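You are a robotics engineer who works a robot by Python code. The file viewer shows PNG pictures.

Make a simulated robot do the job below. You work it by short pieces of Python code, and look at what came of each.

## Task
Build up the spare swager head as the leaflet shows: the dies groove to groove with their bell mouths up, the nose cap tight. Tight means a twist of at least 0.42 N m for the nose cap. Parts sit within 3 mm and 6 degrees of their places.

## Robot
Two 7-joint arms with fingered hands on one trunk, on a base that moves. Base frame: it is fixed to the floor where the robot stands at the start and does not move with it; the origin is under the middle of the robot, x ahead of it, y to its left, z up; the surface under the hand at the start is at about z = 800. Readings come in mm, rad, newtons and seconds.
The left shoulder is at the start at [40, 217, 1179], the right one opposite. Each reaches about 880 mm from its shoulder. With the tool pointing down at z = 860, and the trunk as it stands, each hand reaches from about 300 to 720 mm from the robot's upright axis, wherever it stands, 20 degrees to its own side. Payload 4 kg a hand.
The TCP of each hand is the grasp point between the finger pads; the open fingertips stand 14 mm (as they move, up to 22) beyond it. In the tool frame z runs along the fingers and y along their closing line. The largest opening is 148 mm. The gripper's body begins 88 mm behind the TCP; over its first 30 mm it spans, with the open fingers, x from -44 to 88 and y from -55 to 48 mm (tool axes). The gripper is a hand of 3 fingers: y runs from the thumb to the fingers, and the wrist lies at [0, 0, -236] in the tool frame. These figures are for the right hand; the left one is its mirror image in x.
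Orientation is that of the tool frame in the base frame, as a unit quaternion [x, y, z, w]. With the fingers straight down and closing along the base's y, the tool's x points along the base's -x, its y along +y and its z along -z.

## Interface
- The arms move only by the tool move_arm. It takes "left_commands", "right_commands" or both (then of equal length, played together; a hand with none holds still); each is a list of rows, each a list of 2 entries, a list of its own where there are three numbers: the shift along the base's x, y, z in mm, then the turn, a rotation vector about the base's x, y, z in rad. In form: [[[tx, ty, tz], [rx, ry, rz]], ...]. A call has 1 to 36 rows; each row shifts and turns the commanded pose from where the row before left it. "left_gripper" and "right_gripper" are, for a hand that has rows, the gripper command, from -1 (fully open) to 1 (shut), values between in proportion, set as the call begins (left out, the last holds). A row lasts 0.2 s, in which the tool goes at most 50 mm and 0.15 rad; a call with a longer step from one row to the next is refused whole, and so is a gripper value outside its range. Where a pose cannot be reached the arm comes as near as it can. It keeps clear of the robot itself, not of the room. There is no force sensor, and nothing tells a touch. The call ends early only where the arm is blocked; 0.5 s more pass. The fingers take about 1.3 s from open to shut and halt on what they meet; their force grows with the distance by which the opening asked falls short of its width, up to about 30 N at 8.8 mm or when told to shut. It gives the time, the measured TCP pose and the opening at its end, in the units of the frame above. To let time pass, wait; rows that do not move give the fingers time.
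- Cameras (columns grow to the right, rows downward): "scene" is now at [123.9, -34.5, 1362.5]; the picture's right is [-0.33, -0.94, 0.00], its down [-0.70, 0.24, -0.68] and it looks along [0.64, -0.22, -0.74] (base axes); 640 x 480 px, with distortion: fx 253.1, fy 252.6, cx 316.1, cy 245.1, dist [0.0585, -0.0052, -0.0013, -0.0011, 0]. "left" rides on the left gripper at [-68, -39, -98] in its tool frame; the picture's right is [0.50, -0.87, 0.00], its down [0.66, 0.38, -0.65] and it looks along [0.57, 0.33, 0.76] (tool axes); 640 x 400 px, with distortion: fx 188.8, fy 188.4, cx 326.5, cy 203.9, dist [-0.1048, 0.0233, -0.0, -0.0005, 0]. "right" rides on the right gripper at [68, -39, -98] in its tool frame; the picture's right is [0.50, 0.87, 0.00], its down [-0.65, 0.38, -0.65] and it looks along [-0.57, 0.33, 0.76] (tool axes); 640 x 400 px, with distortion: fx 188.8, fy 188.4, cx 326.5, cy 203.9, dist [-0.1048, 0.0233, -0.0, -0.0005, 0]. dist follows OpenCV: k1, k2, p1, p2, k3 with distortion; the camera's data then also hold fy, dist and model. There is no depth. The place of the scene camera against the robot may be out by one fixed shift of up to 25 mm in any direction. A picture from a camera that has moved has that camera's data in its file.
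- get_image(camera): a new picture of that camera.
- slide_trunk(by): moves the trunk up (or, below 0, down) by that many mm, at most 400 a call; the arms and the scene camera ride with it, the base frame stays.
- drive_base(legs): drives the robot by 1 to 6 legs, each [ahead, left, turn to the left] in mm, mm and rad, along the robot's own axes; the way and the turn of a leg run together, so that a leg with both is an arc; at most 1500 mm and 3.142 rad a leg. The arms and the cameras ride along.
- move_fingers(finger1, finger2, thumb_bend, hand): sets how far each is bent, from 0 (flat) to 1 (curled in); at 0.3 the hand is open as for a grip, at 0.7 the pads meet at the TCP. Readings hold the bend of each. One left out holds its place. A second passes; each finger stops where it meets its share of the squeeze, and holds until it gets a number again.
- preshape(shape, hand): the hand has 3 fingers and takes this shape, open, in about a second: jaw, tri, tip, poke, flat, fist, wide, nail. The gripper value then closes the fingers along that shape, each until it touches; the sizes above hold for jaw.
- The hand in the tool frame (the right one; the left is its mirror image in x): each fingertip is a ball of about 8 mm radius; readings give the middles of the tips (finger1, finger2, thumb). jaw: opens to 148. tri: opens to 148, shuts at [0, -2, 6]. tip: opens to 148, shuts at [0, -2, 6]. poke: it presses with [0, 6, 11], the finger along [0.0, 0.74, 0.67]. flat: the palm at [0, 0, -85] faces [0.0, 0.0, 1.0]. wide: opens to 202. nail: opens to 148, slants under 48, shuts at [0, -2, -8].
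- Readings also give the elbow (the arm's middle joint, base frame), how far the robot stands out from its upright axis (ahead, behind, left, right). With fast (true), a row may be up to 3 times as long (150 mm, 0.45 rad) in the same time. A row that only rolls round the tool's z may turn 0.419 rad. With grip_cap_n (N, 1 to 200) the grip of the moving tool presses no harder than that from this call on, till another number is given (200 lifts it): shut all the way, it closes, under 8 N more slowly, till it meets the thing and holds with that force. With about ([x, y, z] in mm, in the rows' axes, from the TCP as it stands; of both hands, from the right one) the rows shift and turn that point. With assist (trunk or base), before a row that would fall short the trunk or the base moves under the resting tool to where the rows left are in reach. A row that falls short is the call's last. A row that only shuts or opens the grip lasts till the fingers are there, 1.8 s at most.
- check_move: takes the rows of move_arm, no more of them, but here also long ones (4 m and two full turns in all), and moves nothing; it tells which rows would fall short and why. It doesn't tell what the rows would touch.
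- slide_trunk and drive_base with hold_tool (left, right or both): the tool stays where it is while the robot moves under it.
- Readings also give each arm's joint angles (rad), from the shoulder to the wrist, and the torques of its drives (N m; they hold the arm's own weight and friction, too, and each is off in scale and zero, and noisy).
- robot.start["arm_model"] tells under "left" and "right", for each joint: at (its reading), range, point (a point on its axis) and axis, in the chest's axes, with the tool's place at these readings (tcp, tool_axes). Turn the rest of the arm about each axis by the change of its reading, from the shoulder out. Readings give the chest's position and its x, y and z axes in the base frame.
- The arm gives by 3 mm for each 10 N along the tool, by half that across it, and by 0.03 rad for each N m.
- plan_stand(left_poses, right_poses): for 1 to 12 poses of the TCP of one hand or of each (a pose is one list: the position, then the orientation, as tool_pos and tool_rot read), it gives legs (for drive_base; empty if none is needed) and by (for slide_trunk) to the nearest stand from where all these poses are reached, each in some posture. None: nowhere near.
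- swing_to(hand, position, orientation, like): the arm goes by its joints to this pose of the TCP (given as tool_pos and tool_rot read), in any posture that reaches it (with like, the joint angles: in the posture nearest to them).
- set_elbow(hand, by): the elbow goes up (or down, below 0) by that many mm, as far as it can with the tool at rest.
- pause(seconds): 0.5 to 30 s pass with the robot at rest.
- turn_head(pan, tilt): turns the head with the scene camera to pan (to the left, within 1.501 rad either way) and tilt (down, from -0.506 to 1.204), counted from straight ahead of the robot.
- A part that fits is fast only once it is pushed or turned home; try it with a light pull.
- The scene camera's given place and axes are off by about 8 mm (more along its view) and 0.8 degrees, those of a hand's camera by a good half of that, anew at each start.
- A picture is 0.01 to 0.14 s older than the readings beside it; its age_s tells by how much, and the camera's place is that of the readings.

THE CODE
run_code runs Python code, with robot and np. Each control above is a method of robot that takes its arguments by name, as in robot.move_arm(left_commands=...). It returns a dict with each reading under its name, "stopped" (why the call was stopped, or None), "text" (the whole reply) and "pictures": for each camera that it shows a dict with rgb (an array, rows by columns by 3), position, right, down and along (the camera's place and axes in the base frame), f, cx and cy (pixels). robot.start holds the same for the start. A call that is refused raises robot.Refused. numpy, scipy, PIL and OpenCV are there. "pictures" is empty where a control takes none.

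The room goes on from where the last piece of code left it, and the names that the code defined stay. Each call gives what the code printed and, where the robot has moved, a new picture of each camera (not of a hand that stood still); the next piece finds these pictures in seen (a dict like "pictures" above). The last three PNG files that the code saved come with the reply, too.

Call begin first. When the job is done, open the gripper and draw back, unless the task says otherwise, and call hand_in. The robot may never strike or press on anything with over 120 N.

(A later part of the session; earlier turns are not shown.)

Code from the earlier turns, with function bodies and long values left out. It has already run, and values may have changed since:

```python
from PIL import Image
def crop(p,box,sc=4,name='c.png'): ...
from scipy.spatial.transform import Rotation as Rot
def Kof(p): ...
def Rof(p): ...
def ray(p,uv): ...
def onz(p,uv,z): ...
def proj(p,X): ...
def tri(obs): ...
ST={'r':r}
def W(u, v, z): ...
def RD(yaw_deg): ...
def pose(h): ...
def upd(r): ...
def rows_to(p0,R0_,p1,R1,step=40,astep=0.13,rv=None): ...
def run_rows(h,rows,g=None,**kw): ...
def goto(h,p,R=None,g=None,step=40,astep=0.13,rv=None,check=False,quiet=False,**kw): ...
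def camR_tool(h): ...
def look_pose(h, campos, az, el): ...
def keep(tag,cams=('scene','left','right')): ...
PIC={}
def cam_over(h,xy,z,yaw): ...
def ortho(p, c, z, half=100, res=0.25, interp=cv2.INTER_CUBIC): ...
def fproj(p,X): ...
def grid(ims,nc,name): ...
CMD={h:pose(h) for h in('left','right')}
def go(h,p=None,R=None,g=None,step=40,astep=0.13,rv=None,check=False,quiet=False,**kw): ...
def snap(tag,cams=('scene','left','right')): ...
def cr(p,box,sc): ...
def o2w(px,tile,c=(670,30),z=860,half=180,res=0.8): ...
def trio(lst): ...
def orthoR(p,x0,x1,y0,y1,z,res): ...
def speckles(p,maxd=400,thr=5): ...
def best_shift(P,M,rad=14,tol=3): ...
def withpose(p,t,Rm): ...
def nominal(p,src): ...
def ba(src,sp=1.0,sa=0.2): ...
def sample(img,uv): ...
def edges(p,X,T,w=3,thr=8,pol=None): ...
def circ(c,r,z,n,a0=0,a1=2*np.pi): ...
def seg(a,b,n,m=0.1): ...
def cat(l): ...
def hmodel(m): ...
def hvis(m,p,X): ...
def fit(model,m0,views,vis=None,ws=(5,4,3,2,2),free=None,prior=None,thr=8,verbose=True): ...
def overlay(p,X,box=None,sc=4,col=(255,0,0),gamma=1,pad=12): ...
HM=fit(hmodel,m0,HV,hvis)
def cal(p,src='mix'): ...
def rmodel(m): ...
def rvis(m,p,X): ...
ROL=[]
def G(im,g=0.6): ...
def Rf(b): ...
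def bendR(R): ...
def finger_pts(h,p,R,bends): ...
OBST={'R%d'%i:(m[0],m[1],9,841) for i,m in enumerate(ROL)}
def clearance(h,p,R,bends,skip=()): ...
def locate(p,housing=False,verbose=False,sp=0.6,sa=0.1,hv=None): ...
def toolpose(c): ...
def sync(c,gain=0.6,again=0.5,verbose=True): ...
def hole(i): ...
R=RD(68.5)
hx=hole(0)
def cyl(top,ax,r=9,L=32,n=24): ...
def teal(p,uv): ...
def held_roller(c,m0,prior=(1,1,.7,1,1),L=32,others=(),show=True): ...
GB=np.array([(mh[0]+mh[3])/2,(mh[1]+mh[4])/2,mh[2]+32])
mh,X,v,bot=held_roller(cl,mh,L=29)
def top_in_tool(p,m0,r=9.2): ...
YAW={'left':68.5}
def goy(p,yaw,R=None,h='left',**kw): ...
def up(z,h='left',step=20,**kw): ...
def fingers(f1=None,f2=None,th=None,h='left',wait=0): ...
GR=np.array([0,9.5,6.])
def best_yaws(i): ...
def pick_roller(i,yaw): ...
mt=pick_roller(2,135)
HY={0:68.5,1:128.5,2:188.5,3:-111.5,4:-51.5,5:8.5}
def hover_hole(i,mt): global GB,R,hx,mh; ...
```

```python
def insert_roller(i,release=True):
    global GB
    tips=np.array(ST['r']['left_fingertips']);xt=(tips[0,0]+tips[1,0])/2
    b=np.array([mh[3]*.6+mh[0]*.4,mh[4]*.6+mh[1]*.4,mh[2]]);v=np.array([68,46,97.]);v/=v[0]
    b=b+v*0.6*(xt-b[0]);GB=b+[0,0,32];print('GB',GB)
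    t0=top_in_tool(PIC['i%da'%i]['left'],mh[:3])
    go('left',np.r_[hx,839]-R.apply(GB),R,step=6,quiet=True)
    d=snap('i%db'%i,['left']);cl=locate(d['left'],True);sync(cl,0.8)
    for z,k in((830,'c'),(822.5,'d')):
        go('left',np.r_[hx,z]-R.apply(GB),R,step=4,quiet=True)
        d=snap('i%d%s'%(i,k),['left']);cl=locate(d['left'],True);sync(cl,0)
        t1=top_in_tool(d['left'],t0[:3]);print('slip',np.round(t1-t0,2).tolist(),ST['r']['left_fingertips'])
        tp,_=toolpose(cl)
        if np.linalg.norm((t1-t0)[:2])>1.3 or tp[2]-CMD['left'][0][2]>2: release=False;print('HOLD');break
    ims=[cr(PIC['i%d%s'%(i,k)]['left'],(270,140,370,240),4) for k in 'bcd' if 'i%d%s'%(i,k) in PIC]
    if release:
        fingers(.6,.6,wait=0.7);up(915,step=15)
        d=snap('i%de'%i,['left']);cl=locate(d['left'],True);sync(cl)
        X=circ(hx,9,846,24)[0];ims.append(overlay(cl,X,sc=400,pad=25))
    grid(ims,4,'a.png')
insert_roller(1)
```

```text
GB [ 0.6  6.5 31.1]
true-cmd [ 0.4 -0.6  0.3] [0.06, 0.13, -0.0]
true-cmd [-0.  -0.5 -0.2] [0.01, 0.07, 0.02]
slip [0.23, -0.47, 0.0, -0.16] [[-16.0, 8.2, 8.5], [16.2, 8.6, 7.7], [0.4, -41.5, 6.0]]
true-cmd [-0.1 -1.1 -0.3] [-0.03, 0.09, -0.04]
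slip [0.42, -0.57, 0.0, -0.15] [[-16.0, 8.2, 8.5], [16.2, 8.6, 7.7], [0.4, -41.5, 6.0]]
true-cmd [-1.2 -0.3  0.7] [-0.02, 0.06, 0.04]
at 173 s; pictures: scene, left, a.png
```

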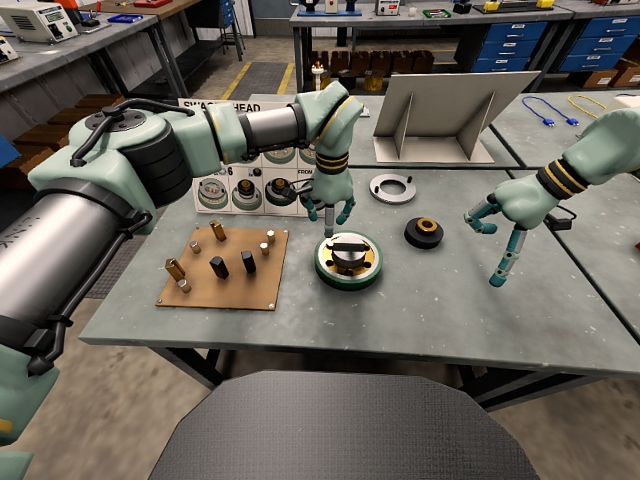

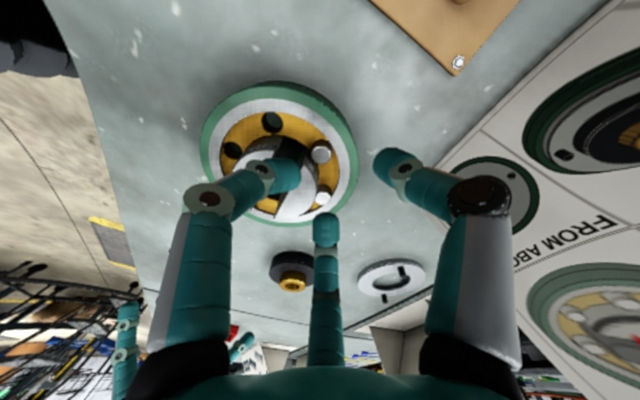

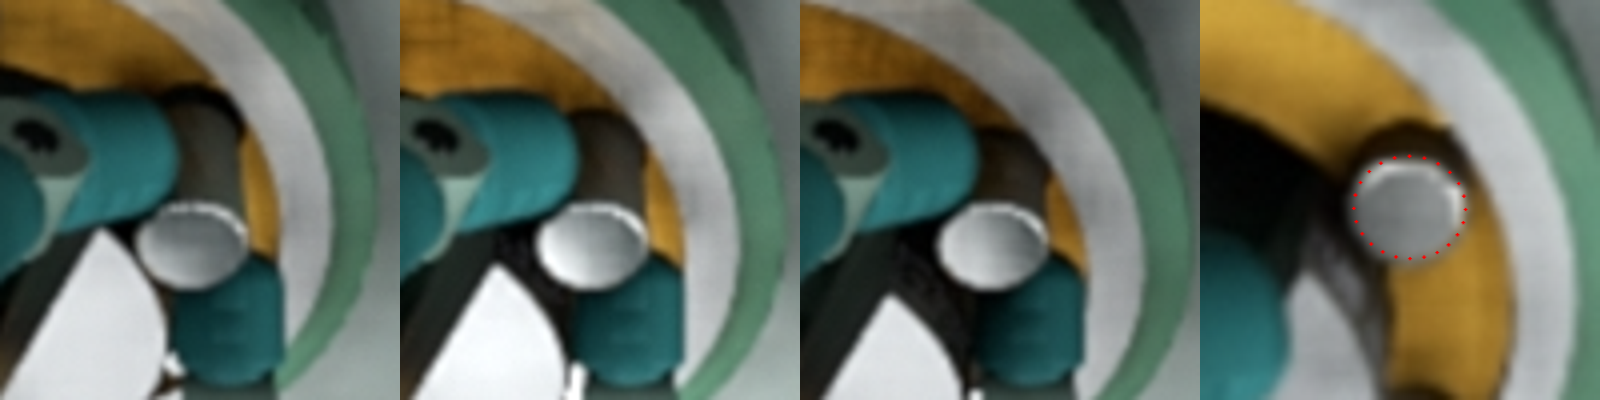

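```python
mt=pick_roller(4,185)
import shutil;shutil.copy('a.png','b.png')
assert abs(mt[0])<3 and abs(mt[1]-7)<2.5
hover_hole(2,mt)
```

```text
true-cmd [ 1.4 -1.  -2.1] [-0.0, -0.05, -0.21]
high [0.4 0.1 0.  0. ]
true-cmd [-0.8 -0.5  0.2] [0.16, -0.03, -0.08]
low [ 0.7 -0.3  0.   0. ]
true-cmd [-0.1 -0.5  1.4] [0.01, -0.08, 0.33]
roller top in tool [0.  9.  0.6]
[[-17.2, 7.8, 8.4], [14.7, 8.1, 7.4], [0.4, -41.5, 6.0]]
held [-0.48, 7.16, 0.64, 9.42] [[-17.2, 7.8, 8.4], [14.7, 8.1, 7.4], [0.4, -41.5, 6.0]]
true-cmd [-0.8  0.7 -0.6] [0.05, -0.26, -0.18]
[[-17.2, 7.8, 8.4], [14.7, 8.1, 7.4], [0.4, -41.5, 6.0]]
top [-0.97, 7.33, 0.64, 9.15]
n 47 med 0.2
[-1.09, 7.47, 0.63, -0.72, 6.69] [ 569.6 -204.1  847.4] [-1.   1.2]
at 190 s; pictures: scene, left, b.png, a.png
```

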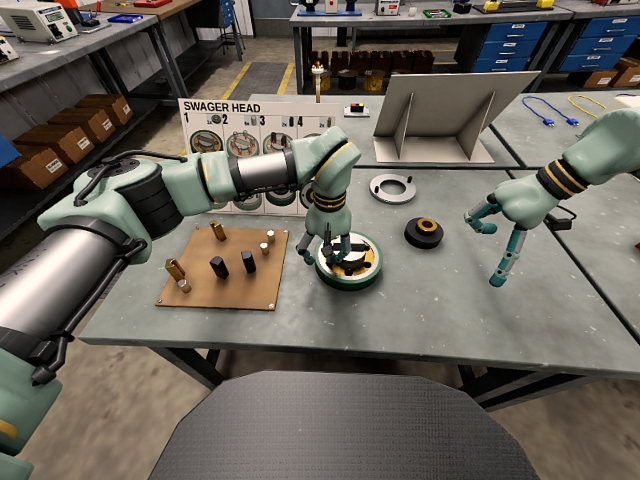

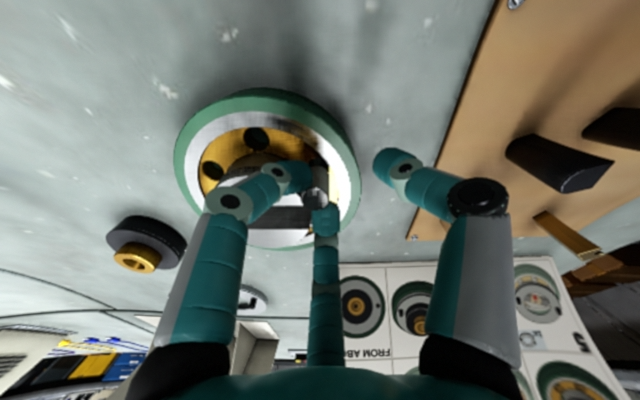

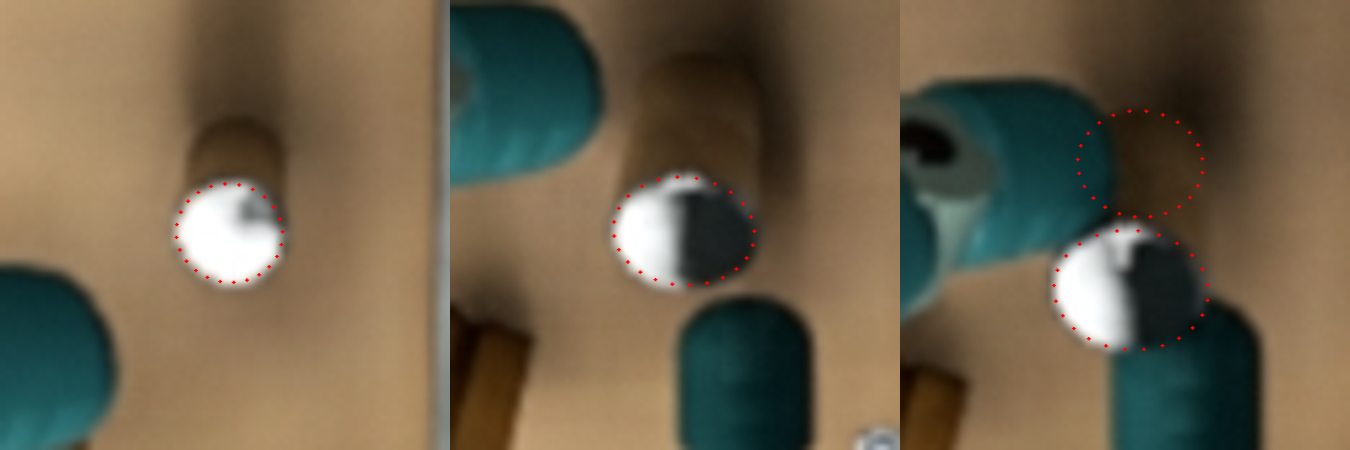

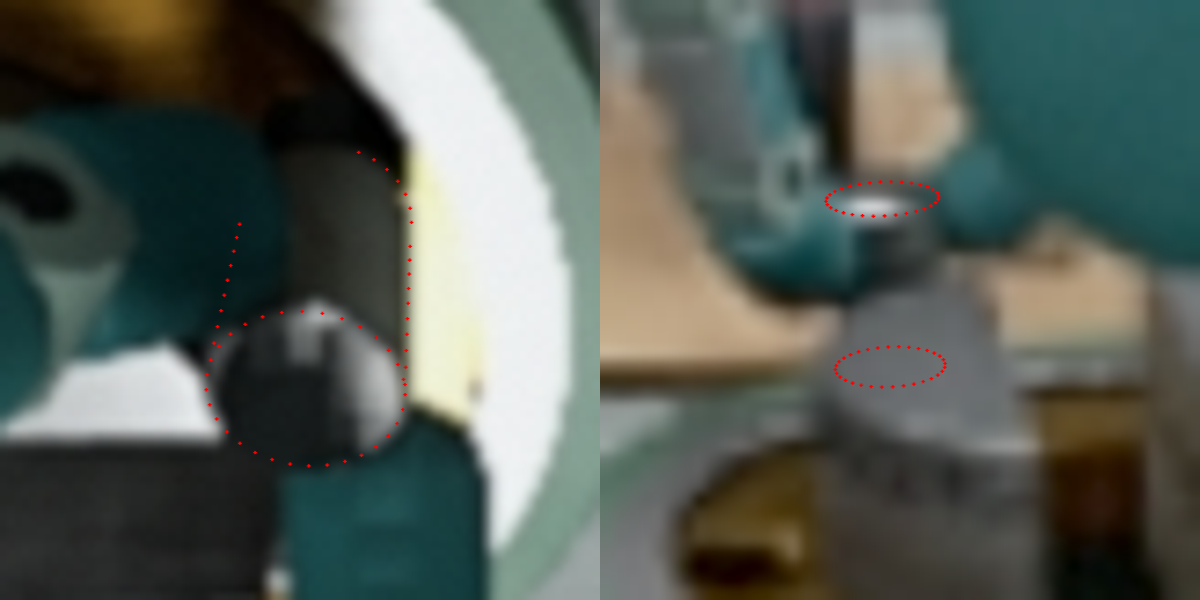

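```python
insert_roller(2)
for i in (1,3,5):print(i,best_yaws(i))
```

```text
GB [-1.1  6.8 32.3]
true-cmd [0.8 0.6 0.7] [0.1, -0.22, 0.3]
true-cmd [ 0.2 -0.3  0.3] [0.13, -0.18, 0.31]
slip [0.05, 0.11, 0.0, 0.4] [[-17.2, 7.8, 8.4], [14.7, 8.1, 7.4], [0.4, -41.5, 6.0]]
true-cmd [ 0.3 -0.5  0.8] [-0.11, 0.45, -0.1]
slip [-0.31, 0.03, 0.0, 0.43] [[-17.2, 7.8, 8.4], [13.1, 7.1, 7.3], [0.4, -41.5, 6.0]]
true-cmd [-1.4  0.2  0.2] [-0.05, 0.24, -0.13]
1 [(11.5, 20), (11.3, -95), (10.6, 15), (9.0, -90), (7.6, 25), (6.8, -100)]
3 [(26.0, 55), (25.7, 60), (23.8, 50), (23.5, 65), (21.3, 45), (21.0, 70)]
5 [(19.8, -70), (18.8, -75), (17.6, -65), (15.7, -80), (15.1, -60), (13.1, -85)]
at 196 s; pictures: scene, left, a.png
```

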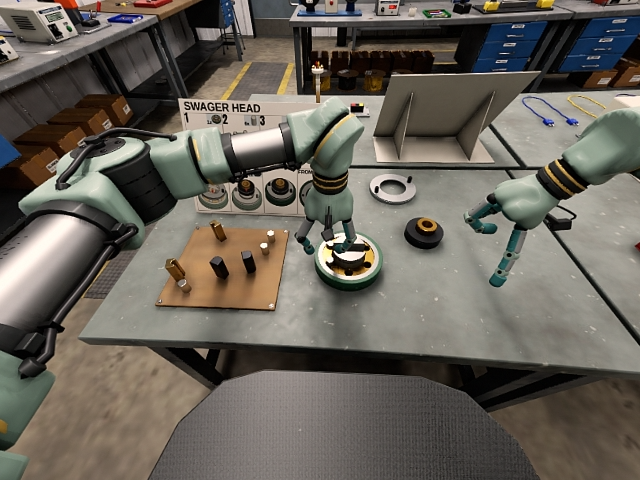

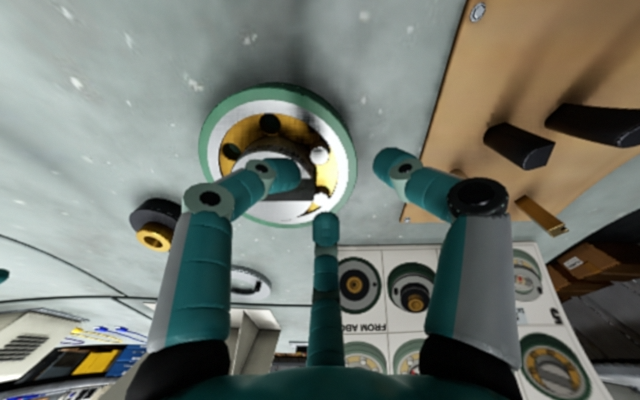

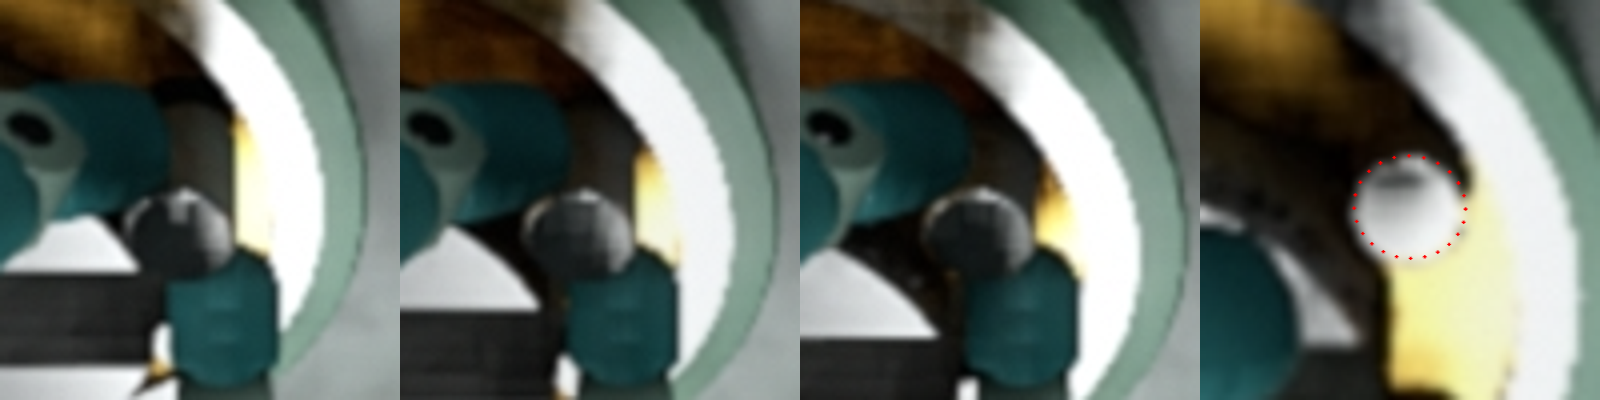

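```python
def insert_roller(i,release=True,zend=824):
    global GB
    tips=np.array(ST['r']['left_fingertips']);xt=(tips[0,0]+tips[1,0])/2
    b=np.array([mh[3]*.6+mh[0]*.4,mh[4]*.6+mh[1]*.4,mh[2]]);v=np.array([68,46,97.]);v/=v[0]
    b=b+v*0.6*(xt-b[0]);GB=b+[0,0,32];print('GB',GB)
    t0=top_in_tool(PIC['i%da'%i]['left'],mh[:3])
    go('left',np.r_[hx,839]-R.apply(GB),R,step=6,quiet=True)
    d=snap('i%db'%i,['left']);cl=locate(d['left'],True);sync(cl,0.8)
    for z,k in((830,'c'),(zend,'d')):
        go('left',np.r_[hx,z]-R.apply(GB),R,step=4,quiet=True)
        d=snap('i%d%s'%(i,k),['left']);cl=locate(d['left'],True);sync(cl,0)
        t1=top_in_tool(d['left'],t0[:3]);print('slip',np.round(t1-t0,2).tolist(),ST['r']['left_fingertips'])
        tp,_=toolpose(cl)
        if np.linalg.norm((t1-t0)[:2])>1.3 or tp[2]-CMD['left'][0][2]>2: release=False;print('HOLD');break
    ims=[cr(PIC['i%d%s'%(i,k)]['left'],(270,140,370,240),4) for k in 'bcd' if 'i%d%s'%(i,k) in PIC]
    if release:
        fingers(.6,.6,wait=0.7);up(915,step=15)
        d=snap('i%de'%i,['left']);cl=locate(d['left'],True);sync(cl)
        X=circ(hx,9,846,24)[0];ims.append(overlay(cl,X,sc=400,pad=25))
    grid(ims,4,'a.png')
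mt=pick_roller(3,57)
shutil.copy('a.png','b.png')
assert abs(mt[0])<3 and abs(mt[1]-7)<2.5
hover_hole(5,mt)
```

```text
true-cmd [2.7 0.7 0.9] [-0.01, -0.1, -0.01]
high [ 0.3 -0.4  0.   0. ]
true-cmd [0.3 0.5 0.8] [0.0, 0.02, 0.09]
low [ 0.1 -0.3  0.   0. ]
true-cmd [ 0.4  0.1 -0.7] [-0.01, 0.06, 0.04]
roller top in tool [ 0.3  9.8 -2.2]
[[-15.7, 8.6, 7.6], [16.5, 8.6, 7.6], [0.4, -41.5, 6.0]]
held [0.03, 7.52, -2.15, 9.15] [[-15.7, 8.6, 7.6], [16.4, 8.4, 7.7], [0.4, -41.5, 6.0]]
true-cmd [ 0.5 -1.7 -0.2] [0.12, 0.34, -0.23]
[[-15.1, 8.1, 7.2], [16.4, 8.4, 7.7], [0.4, -41.5, 6.0]]
top [0.31, 7.9, -2.15, 8.82]
n 49 med 0.23
[0.37, 7.86, -2.15, 0.0, 7.32] [ 586.7 -311.7  847.8] [ 0.5 -1.8]
at 212 s; pictures: scene, left, b.png, a.png
```

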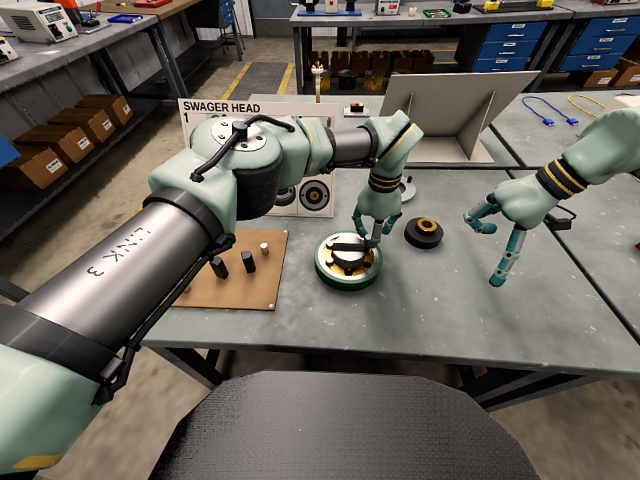

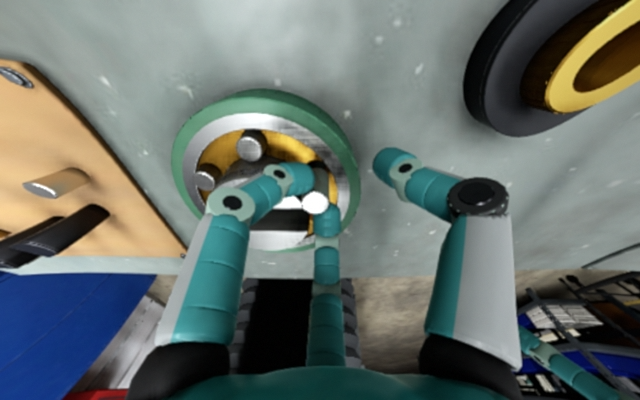

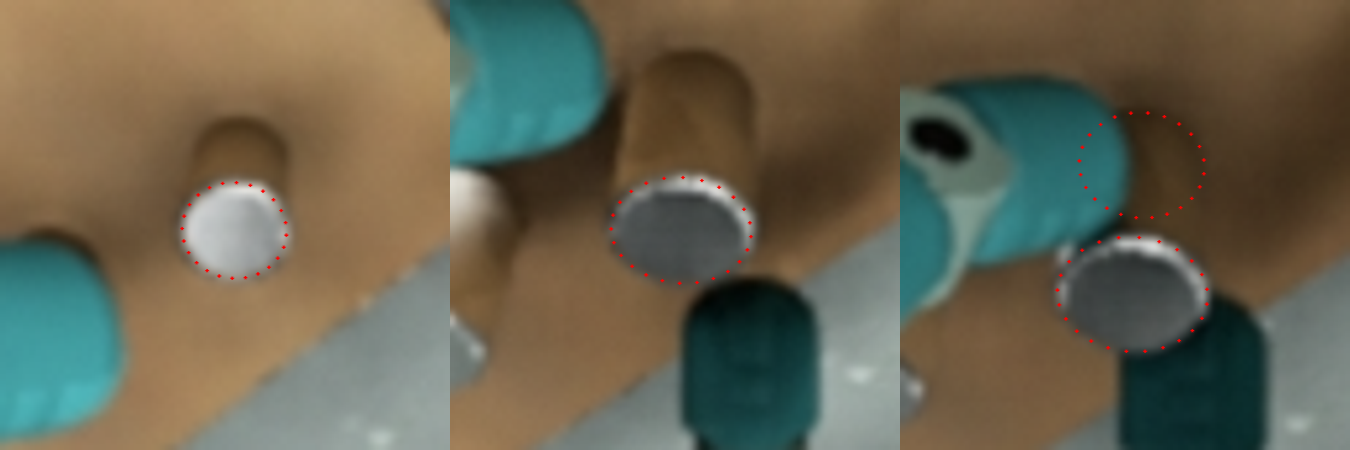

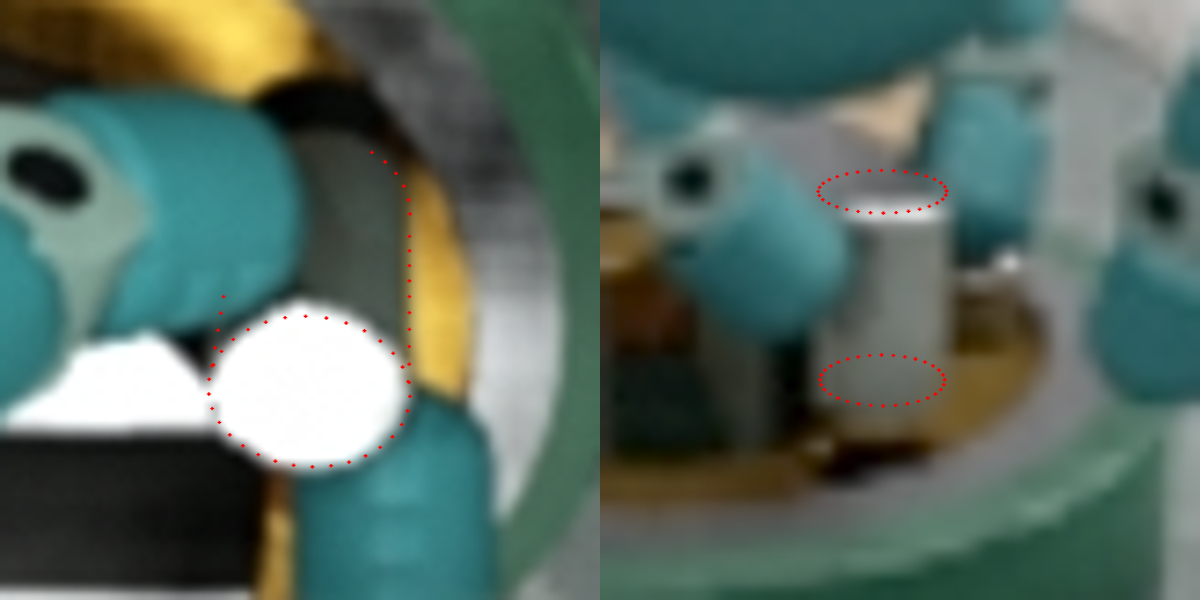

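```python
mh=mh+np.array([.35,.23,.5,.35,.23])
insert_roller(5)
for i in (1,5):print(i,best_yaws(i))
```

```text
GB [ 0.6  7.8 30.5]
true-cmd [ 0.1  0.3 -0.6] [0.12, 0.32, -0.26]
true-cmd [-0.   0.2  1.8] [-0.07, -0.24, 0.25]
slip [-0.08, -0.16, 0.0, -0.03] [[-15.1, 8.1, 7.2], [16.4, 8.4, 7.7], [0.4, -41.5, 6.0]]
true-cmd [-0.5  0.   1.2] [0.01, -0.18, 0.26]
slip [-0.19, -0.15, 0.0, 0.05] [[-15.1, 8.1, 7.2], [16.4, 8.4, 7.7], [0.4, -41.5, 6.0]]
true-cmd [-0.7  0.6  0.9] [0.0, -0.08, 0.13]
1 [(31.1, 45), (28.8, 40), (28.4, 50), (25.8, 35), (25.3, 55), (22.4, 30)]
5 [(19.8, -70), (18.8, -75), (17.6, -65), (15.7, -80), (15.1, -60), (13.1, -85)]
at 218 s; pictures: scene, left, a.png
```

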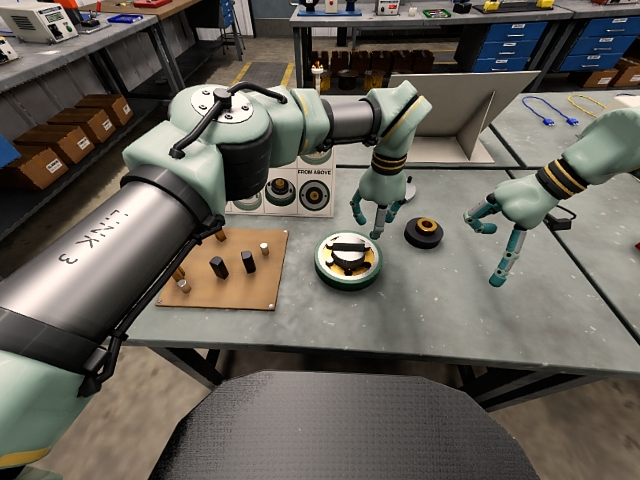

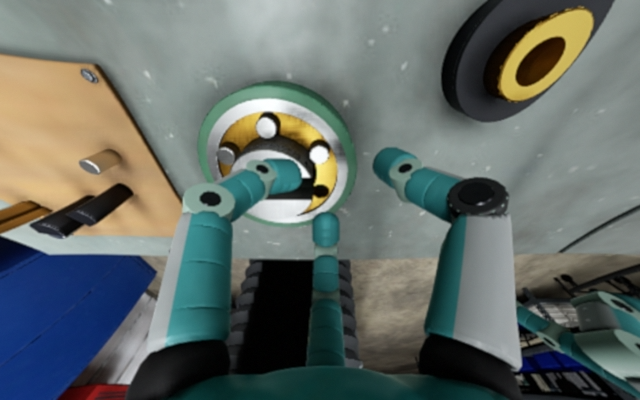

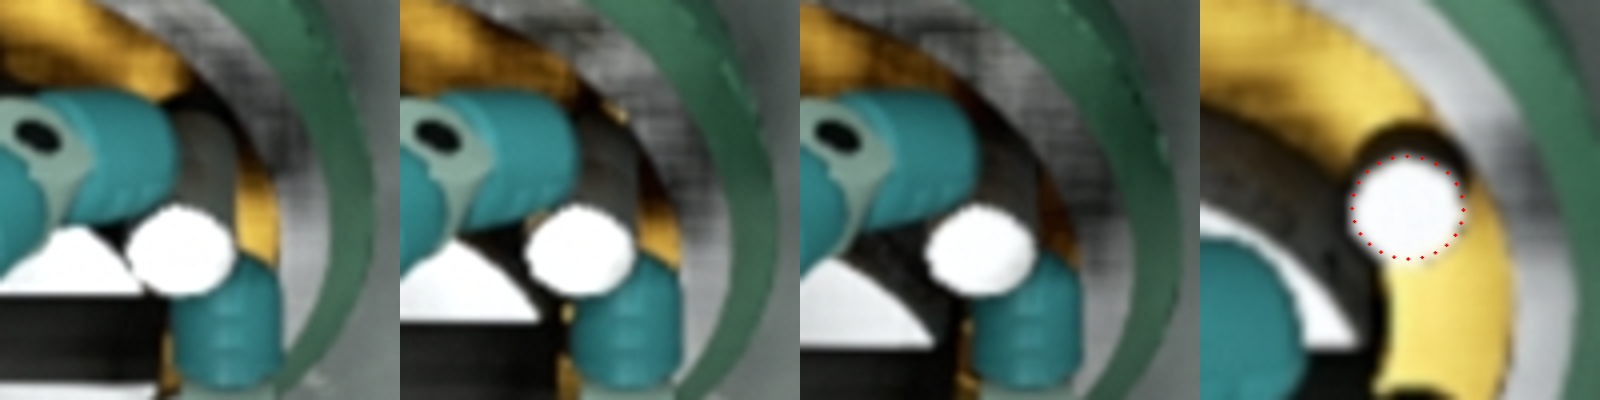

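```python
FILLED={0,1,2,5}
_hvis0=hvis
def hvis(m,p,X):
    v=_hvis0(m,p,X)
    for i in FILLED: v[120+16*i:136+16*i]=False
    return v
mt=pick_roller(1,45)
shutil.copy('a.png','b.png')
assert abs(mt[0])<3 and abs(mt[1]-7)<2.5
hover_hole(4,mt)
```

```text
true-cmd [ 1.8 -2.5 -0.3] [-0.3, -0.05, -0.44]
high [ 0.2 -0.   0.   0. ]
true-cmd [0.8 0.7 2.4] [0.05, 0.08, 0.14]
low [-0.4 -0.3  0.   0. ]
true-cmd [-0.8  0.  -0.4] [-0.03, 0.17, 0.06]
roller top in tool [-0.6  8.9 -1.4]
[[-16.1, 8.6, 8.2], [15.0, 7.9, 8.0], [0.4, -41.5, 6.0]]
held [0.03, 7.81, -1.35, 8.38] [[-16.1, 8.6, 8.2], [15.0, 7.9, 8.0], [0.4, -41.5, 6.0]]
true-cmd [-0.6  1.2 -0.2] [0.12, 0.08, -0.22]
[[-16.1, 8.6, 8.2], [15.0, 7.9, 8.0], [0.4, -41.5, 6.0]]
top [-0.68, 6.99, -1.35, 9.26]
n 50 med 0.26
[-1.07, 6.57, -1.35, -0.72, 6.67] [ 535.9 -290.5  847.8] [-1.1 -0.1]
at 234 s; pictures: scene, left, b.png, a.png
```

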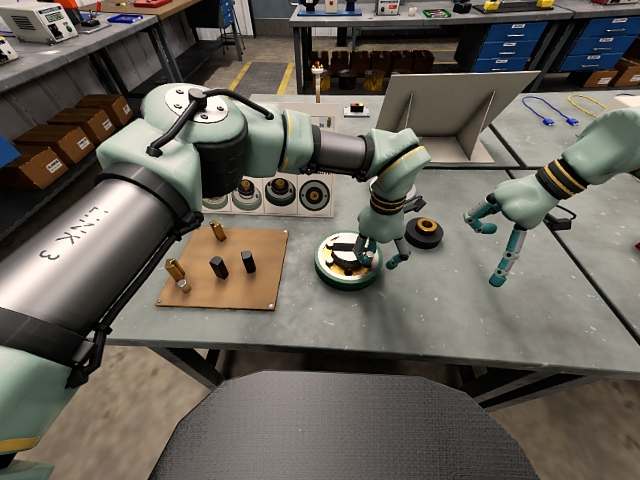

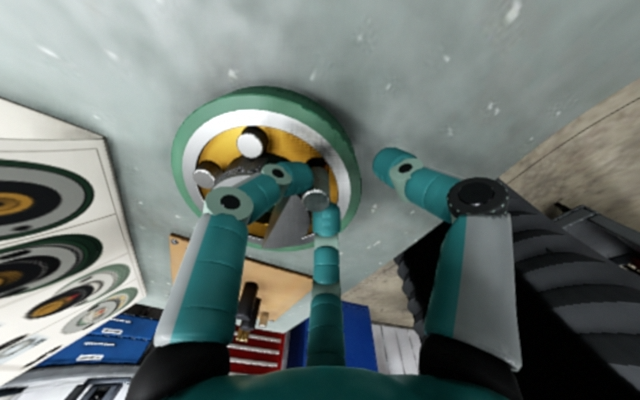

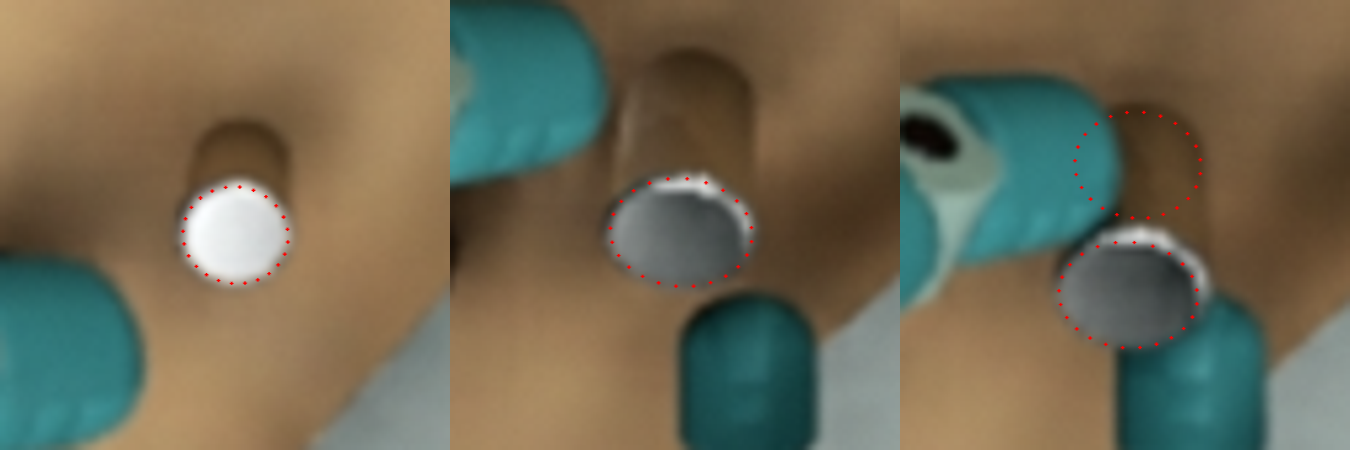

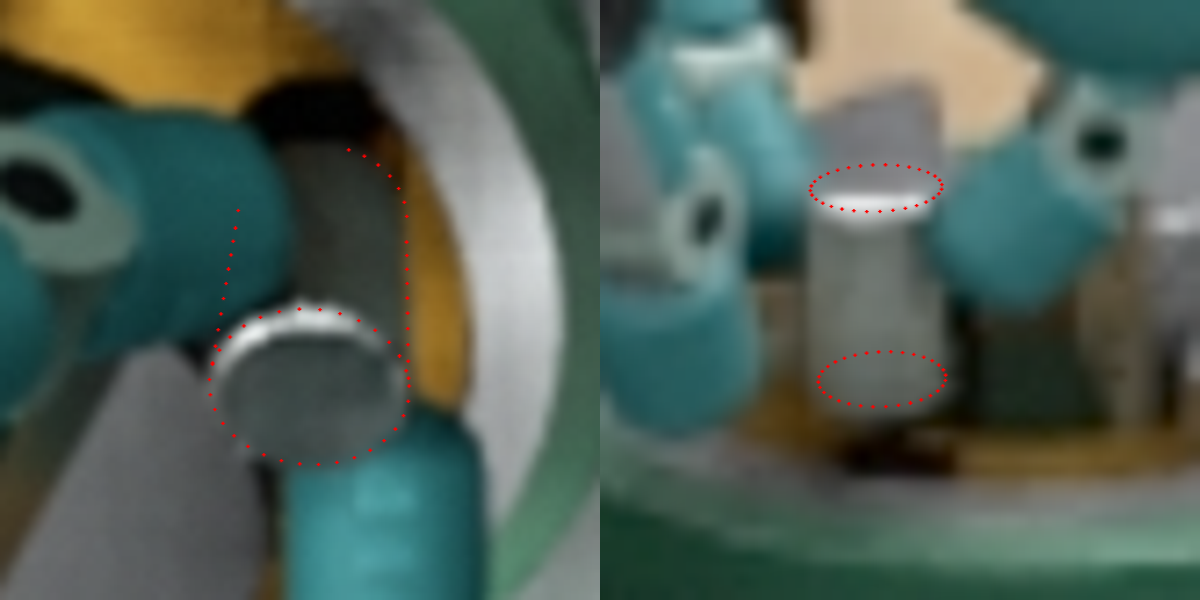

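```python
insert_roller(4);FILLED.add(4)
shutil.copy('a.png','b.png')
up(930)
goy((625,120,930),-70)
d=snap('v5',['left']);c=locate(d['left']);sync(c)
Image.fromarray(np.hstack([ortho(c,(640,130),840,60,0.2),ortho(c,(640,130),868,60,0.2)])).save('a.png')
```

```text
GB [-0.7  6.8 30.9]
true-cmd [-0.7 -0.2  0.6] [0.09, 0.06, -0.2]
true-cmd [-0.3 -0.   0. ] [0.07, 0.02, -0.23]
slip [-0.27, 0.51, 0.0, -0.25] [[-16.1, 8.6, 8.2], [15.0, 7.9, 8.0], [0.4, -41.5, 6.0]]
true-cmd [ 0.6 -0.4  0.5] [0.0, -0.45, 0.24]
slip [-0.32, 0.43, 0.0, -0.24] [[-16.1, 8.6, 8.2], [15.0, 7.9, 8.0], [0.4, -41.5, 6.0]]
true-cmd [ 0.9  1.6 -0.8] [0.03, -0.23, 0.12]
left at [623.9 121.6 933.8] err [-1.1  1.6  3.8] ang [-0.3  0.1 -0. ] w 44.4 q7 -2.037
true-cmd [-0.3  1.7  3.3] [-0.35, 0.14, 0.0]
at 244 s; pictures: scene, left, b.png, a.png
```

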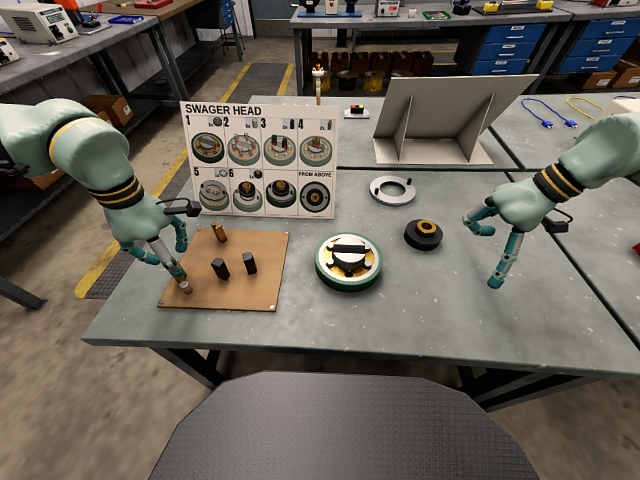

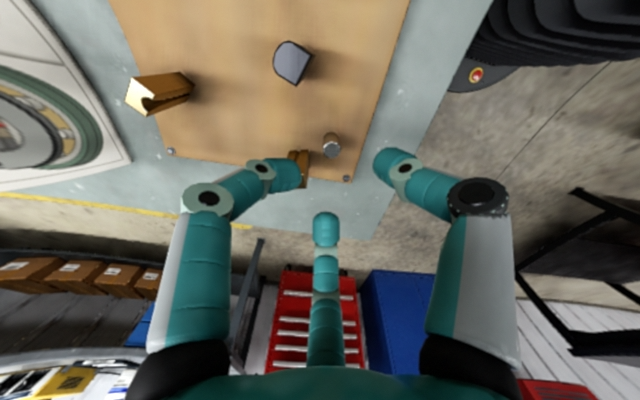

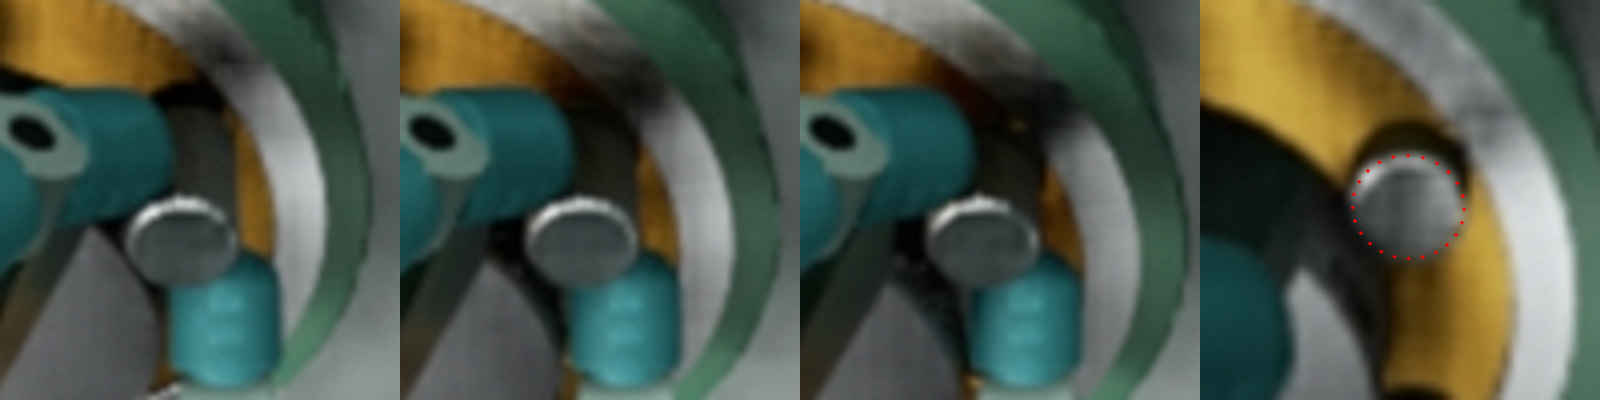

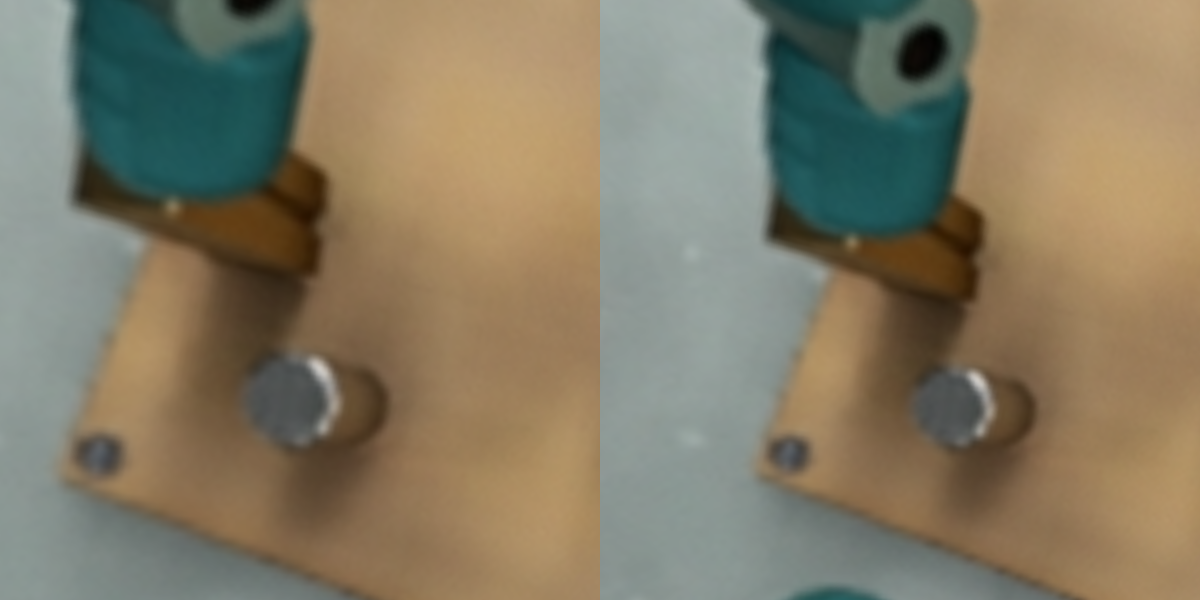

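```python
mt=pick_roller(5,-70)
shutil.copy('a.png','b.png')
assert abs(mt[0])<3 and abs(mt[1]-7)<2.5
hover_hole(3,mt)
```

```text
true-cmd [-0.6  0.6  0.4] [0.08, 0.01, 0.03]
high [ 0.2 -0.5  0.   0. ]
true-cmd [-0.2 -1.6 -1.5] [0.12, 0.0, -0.0]
low [-0.3  0.9  0.   0. ]
true-cmd [ 0.3  0.5 -1. ] [0.05, 0.02, -0.04]
roller top in tool [-0.3  9.1 -2. ]
[[-15.7, 9.0, 7.6], [15.2, 8.1, 8.0], [0.4, -41.5, 6.0]]
held [-0.44, 7.2, -2.0, 9.3] [[-15.7, 9.0, 7.6], [15.2, 8.1, 8.0], [0.4, -41.5, 6.0]]
true-cmd [-0.9  0.1 -1.2] [-0.07, 0.14, 0.19]
[[-15.7, 9.0, 7.6], [15.2, 8.1, 8.0], [0.4, -41.5, 6.0]]
top [-0.61, 7.63, -2.0, 9.03]
n 52 med 0.26
[-0.62, 7.53, -2.0, -0.65, 7.1] [ 528.1 -238.2  846.8] [-1.1 -0.1]
at 259 s; pictures: scene, left, b.png, a.png
```

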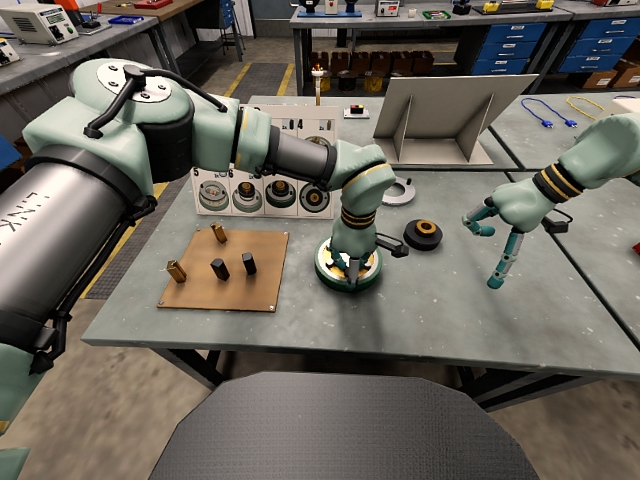

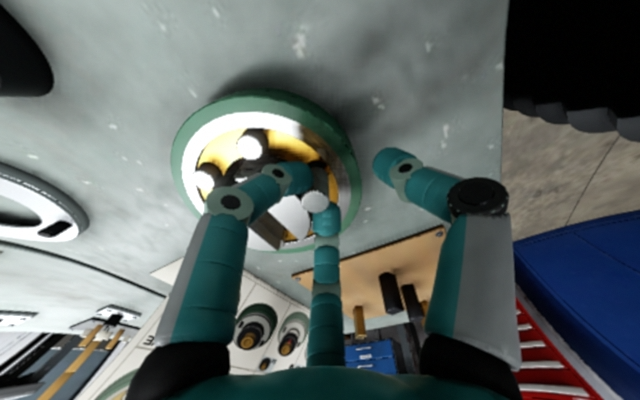

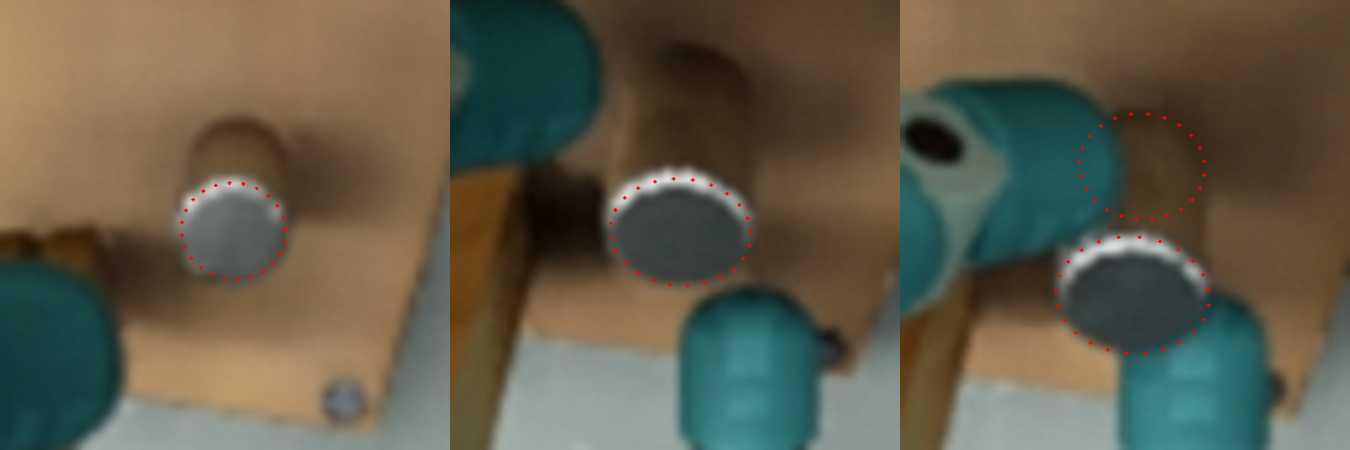

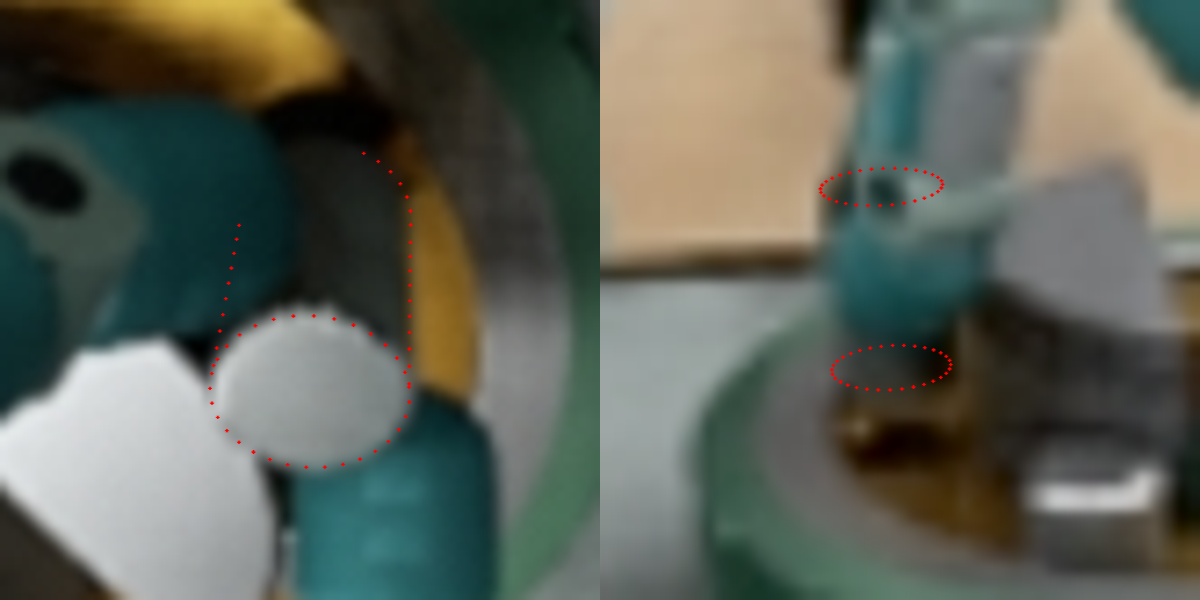

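```python
insert_roller(3);FILLED.add(3)
shutil.copy('a.png','b.png')
up(935)
fingers(.3,.3,.3)
HV2=[]
for k,(p,y) in enumerate([((578,-257,930),-80),((578,-257,930),-20),((578,-257,930),40),((578,-257,930),100)]):
    goy(p,y,quiet=True);d=snap('hv%d'%k,['left']);c=locate(d['left'],True);sync(c);HV2.append(c)
grid([ortho(c,HM[:2],846,90,0.45) for c in HV2],4,'a.png')
```

```text
GB [-0.4  7.4 30.3]
true-cmd [ 0.4 -0.2 -0.1] [-0.04, 0.12, 0.18]
true-cmd [ 0.1 -0.2  0.2] [0.16, 0.19, -0.24]
slip [0.2, -0.19, 0.0, -0.17] [[-15.7, 9.0, 7.6], [15.2, 8.1, 8.0], [0.4, -41.5, 6.0]]
true-cmd [-0.6  0.  -0.2] [0.05, 0.17, -0.26]
slip [0.2, -0.4, 0.0, -0.08] [[-15.7, 9.0, 7.6], [15.2, 8.1, 8.0], [0.4, -41.5, 6.0]]
true-cmd [-0.2 -0.6  0.1] [-0.06, 0.12, -0.22]
true-cmd [ 0.3 -1.  -1.3] [0.32, -0.15, 0.28]
true-cmd [1.  0.3 0.1] [-0.01, 0.03, -0.07]
true-cmd [0.5 1.  0.7] [0.16, 0.06, 0.01]
true-cmd [-0.2  0.5  0.5] [0.21, 0.01, 0.15]
at 276 s; pictures: scene, left, b.png, a.png
```

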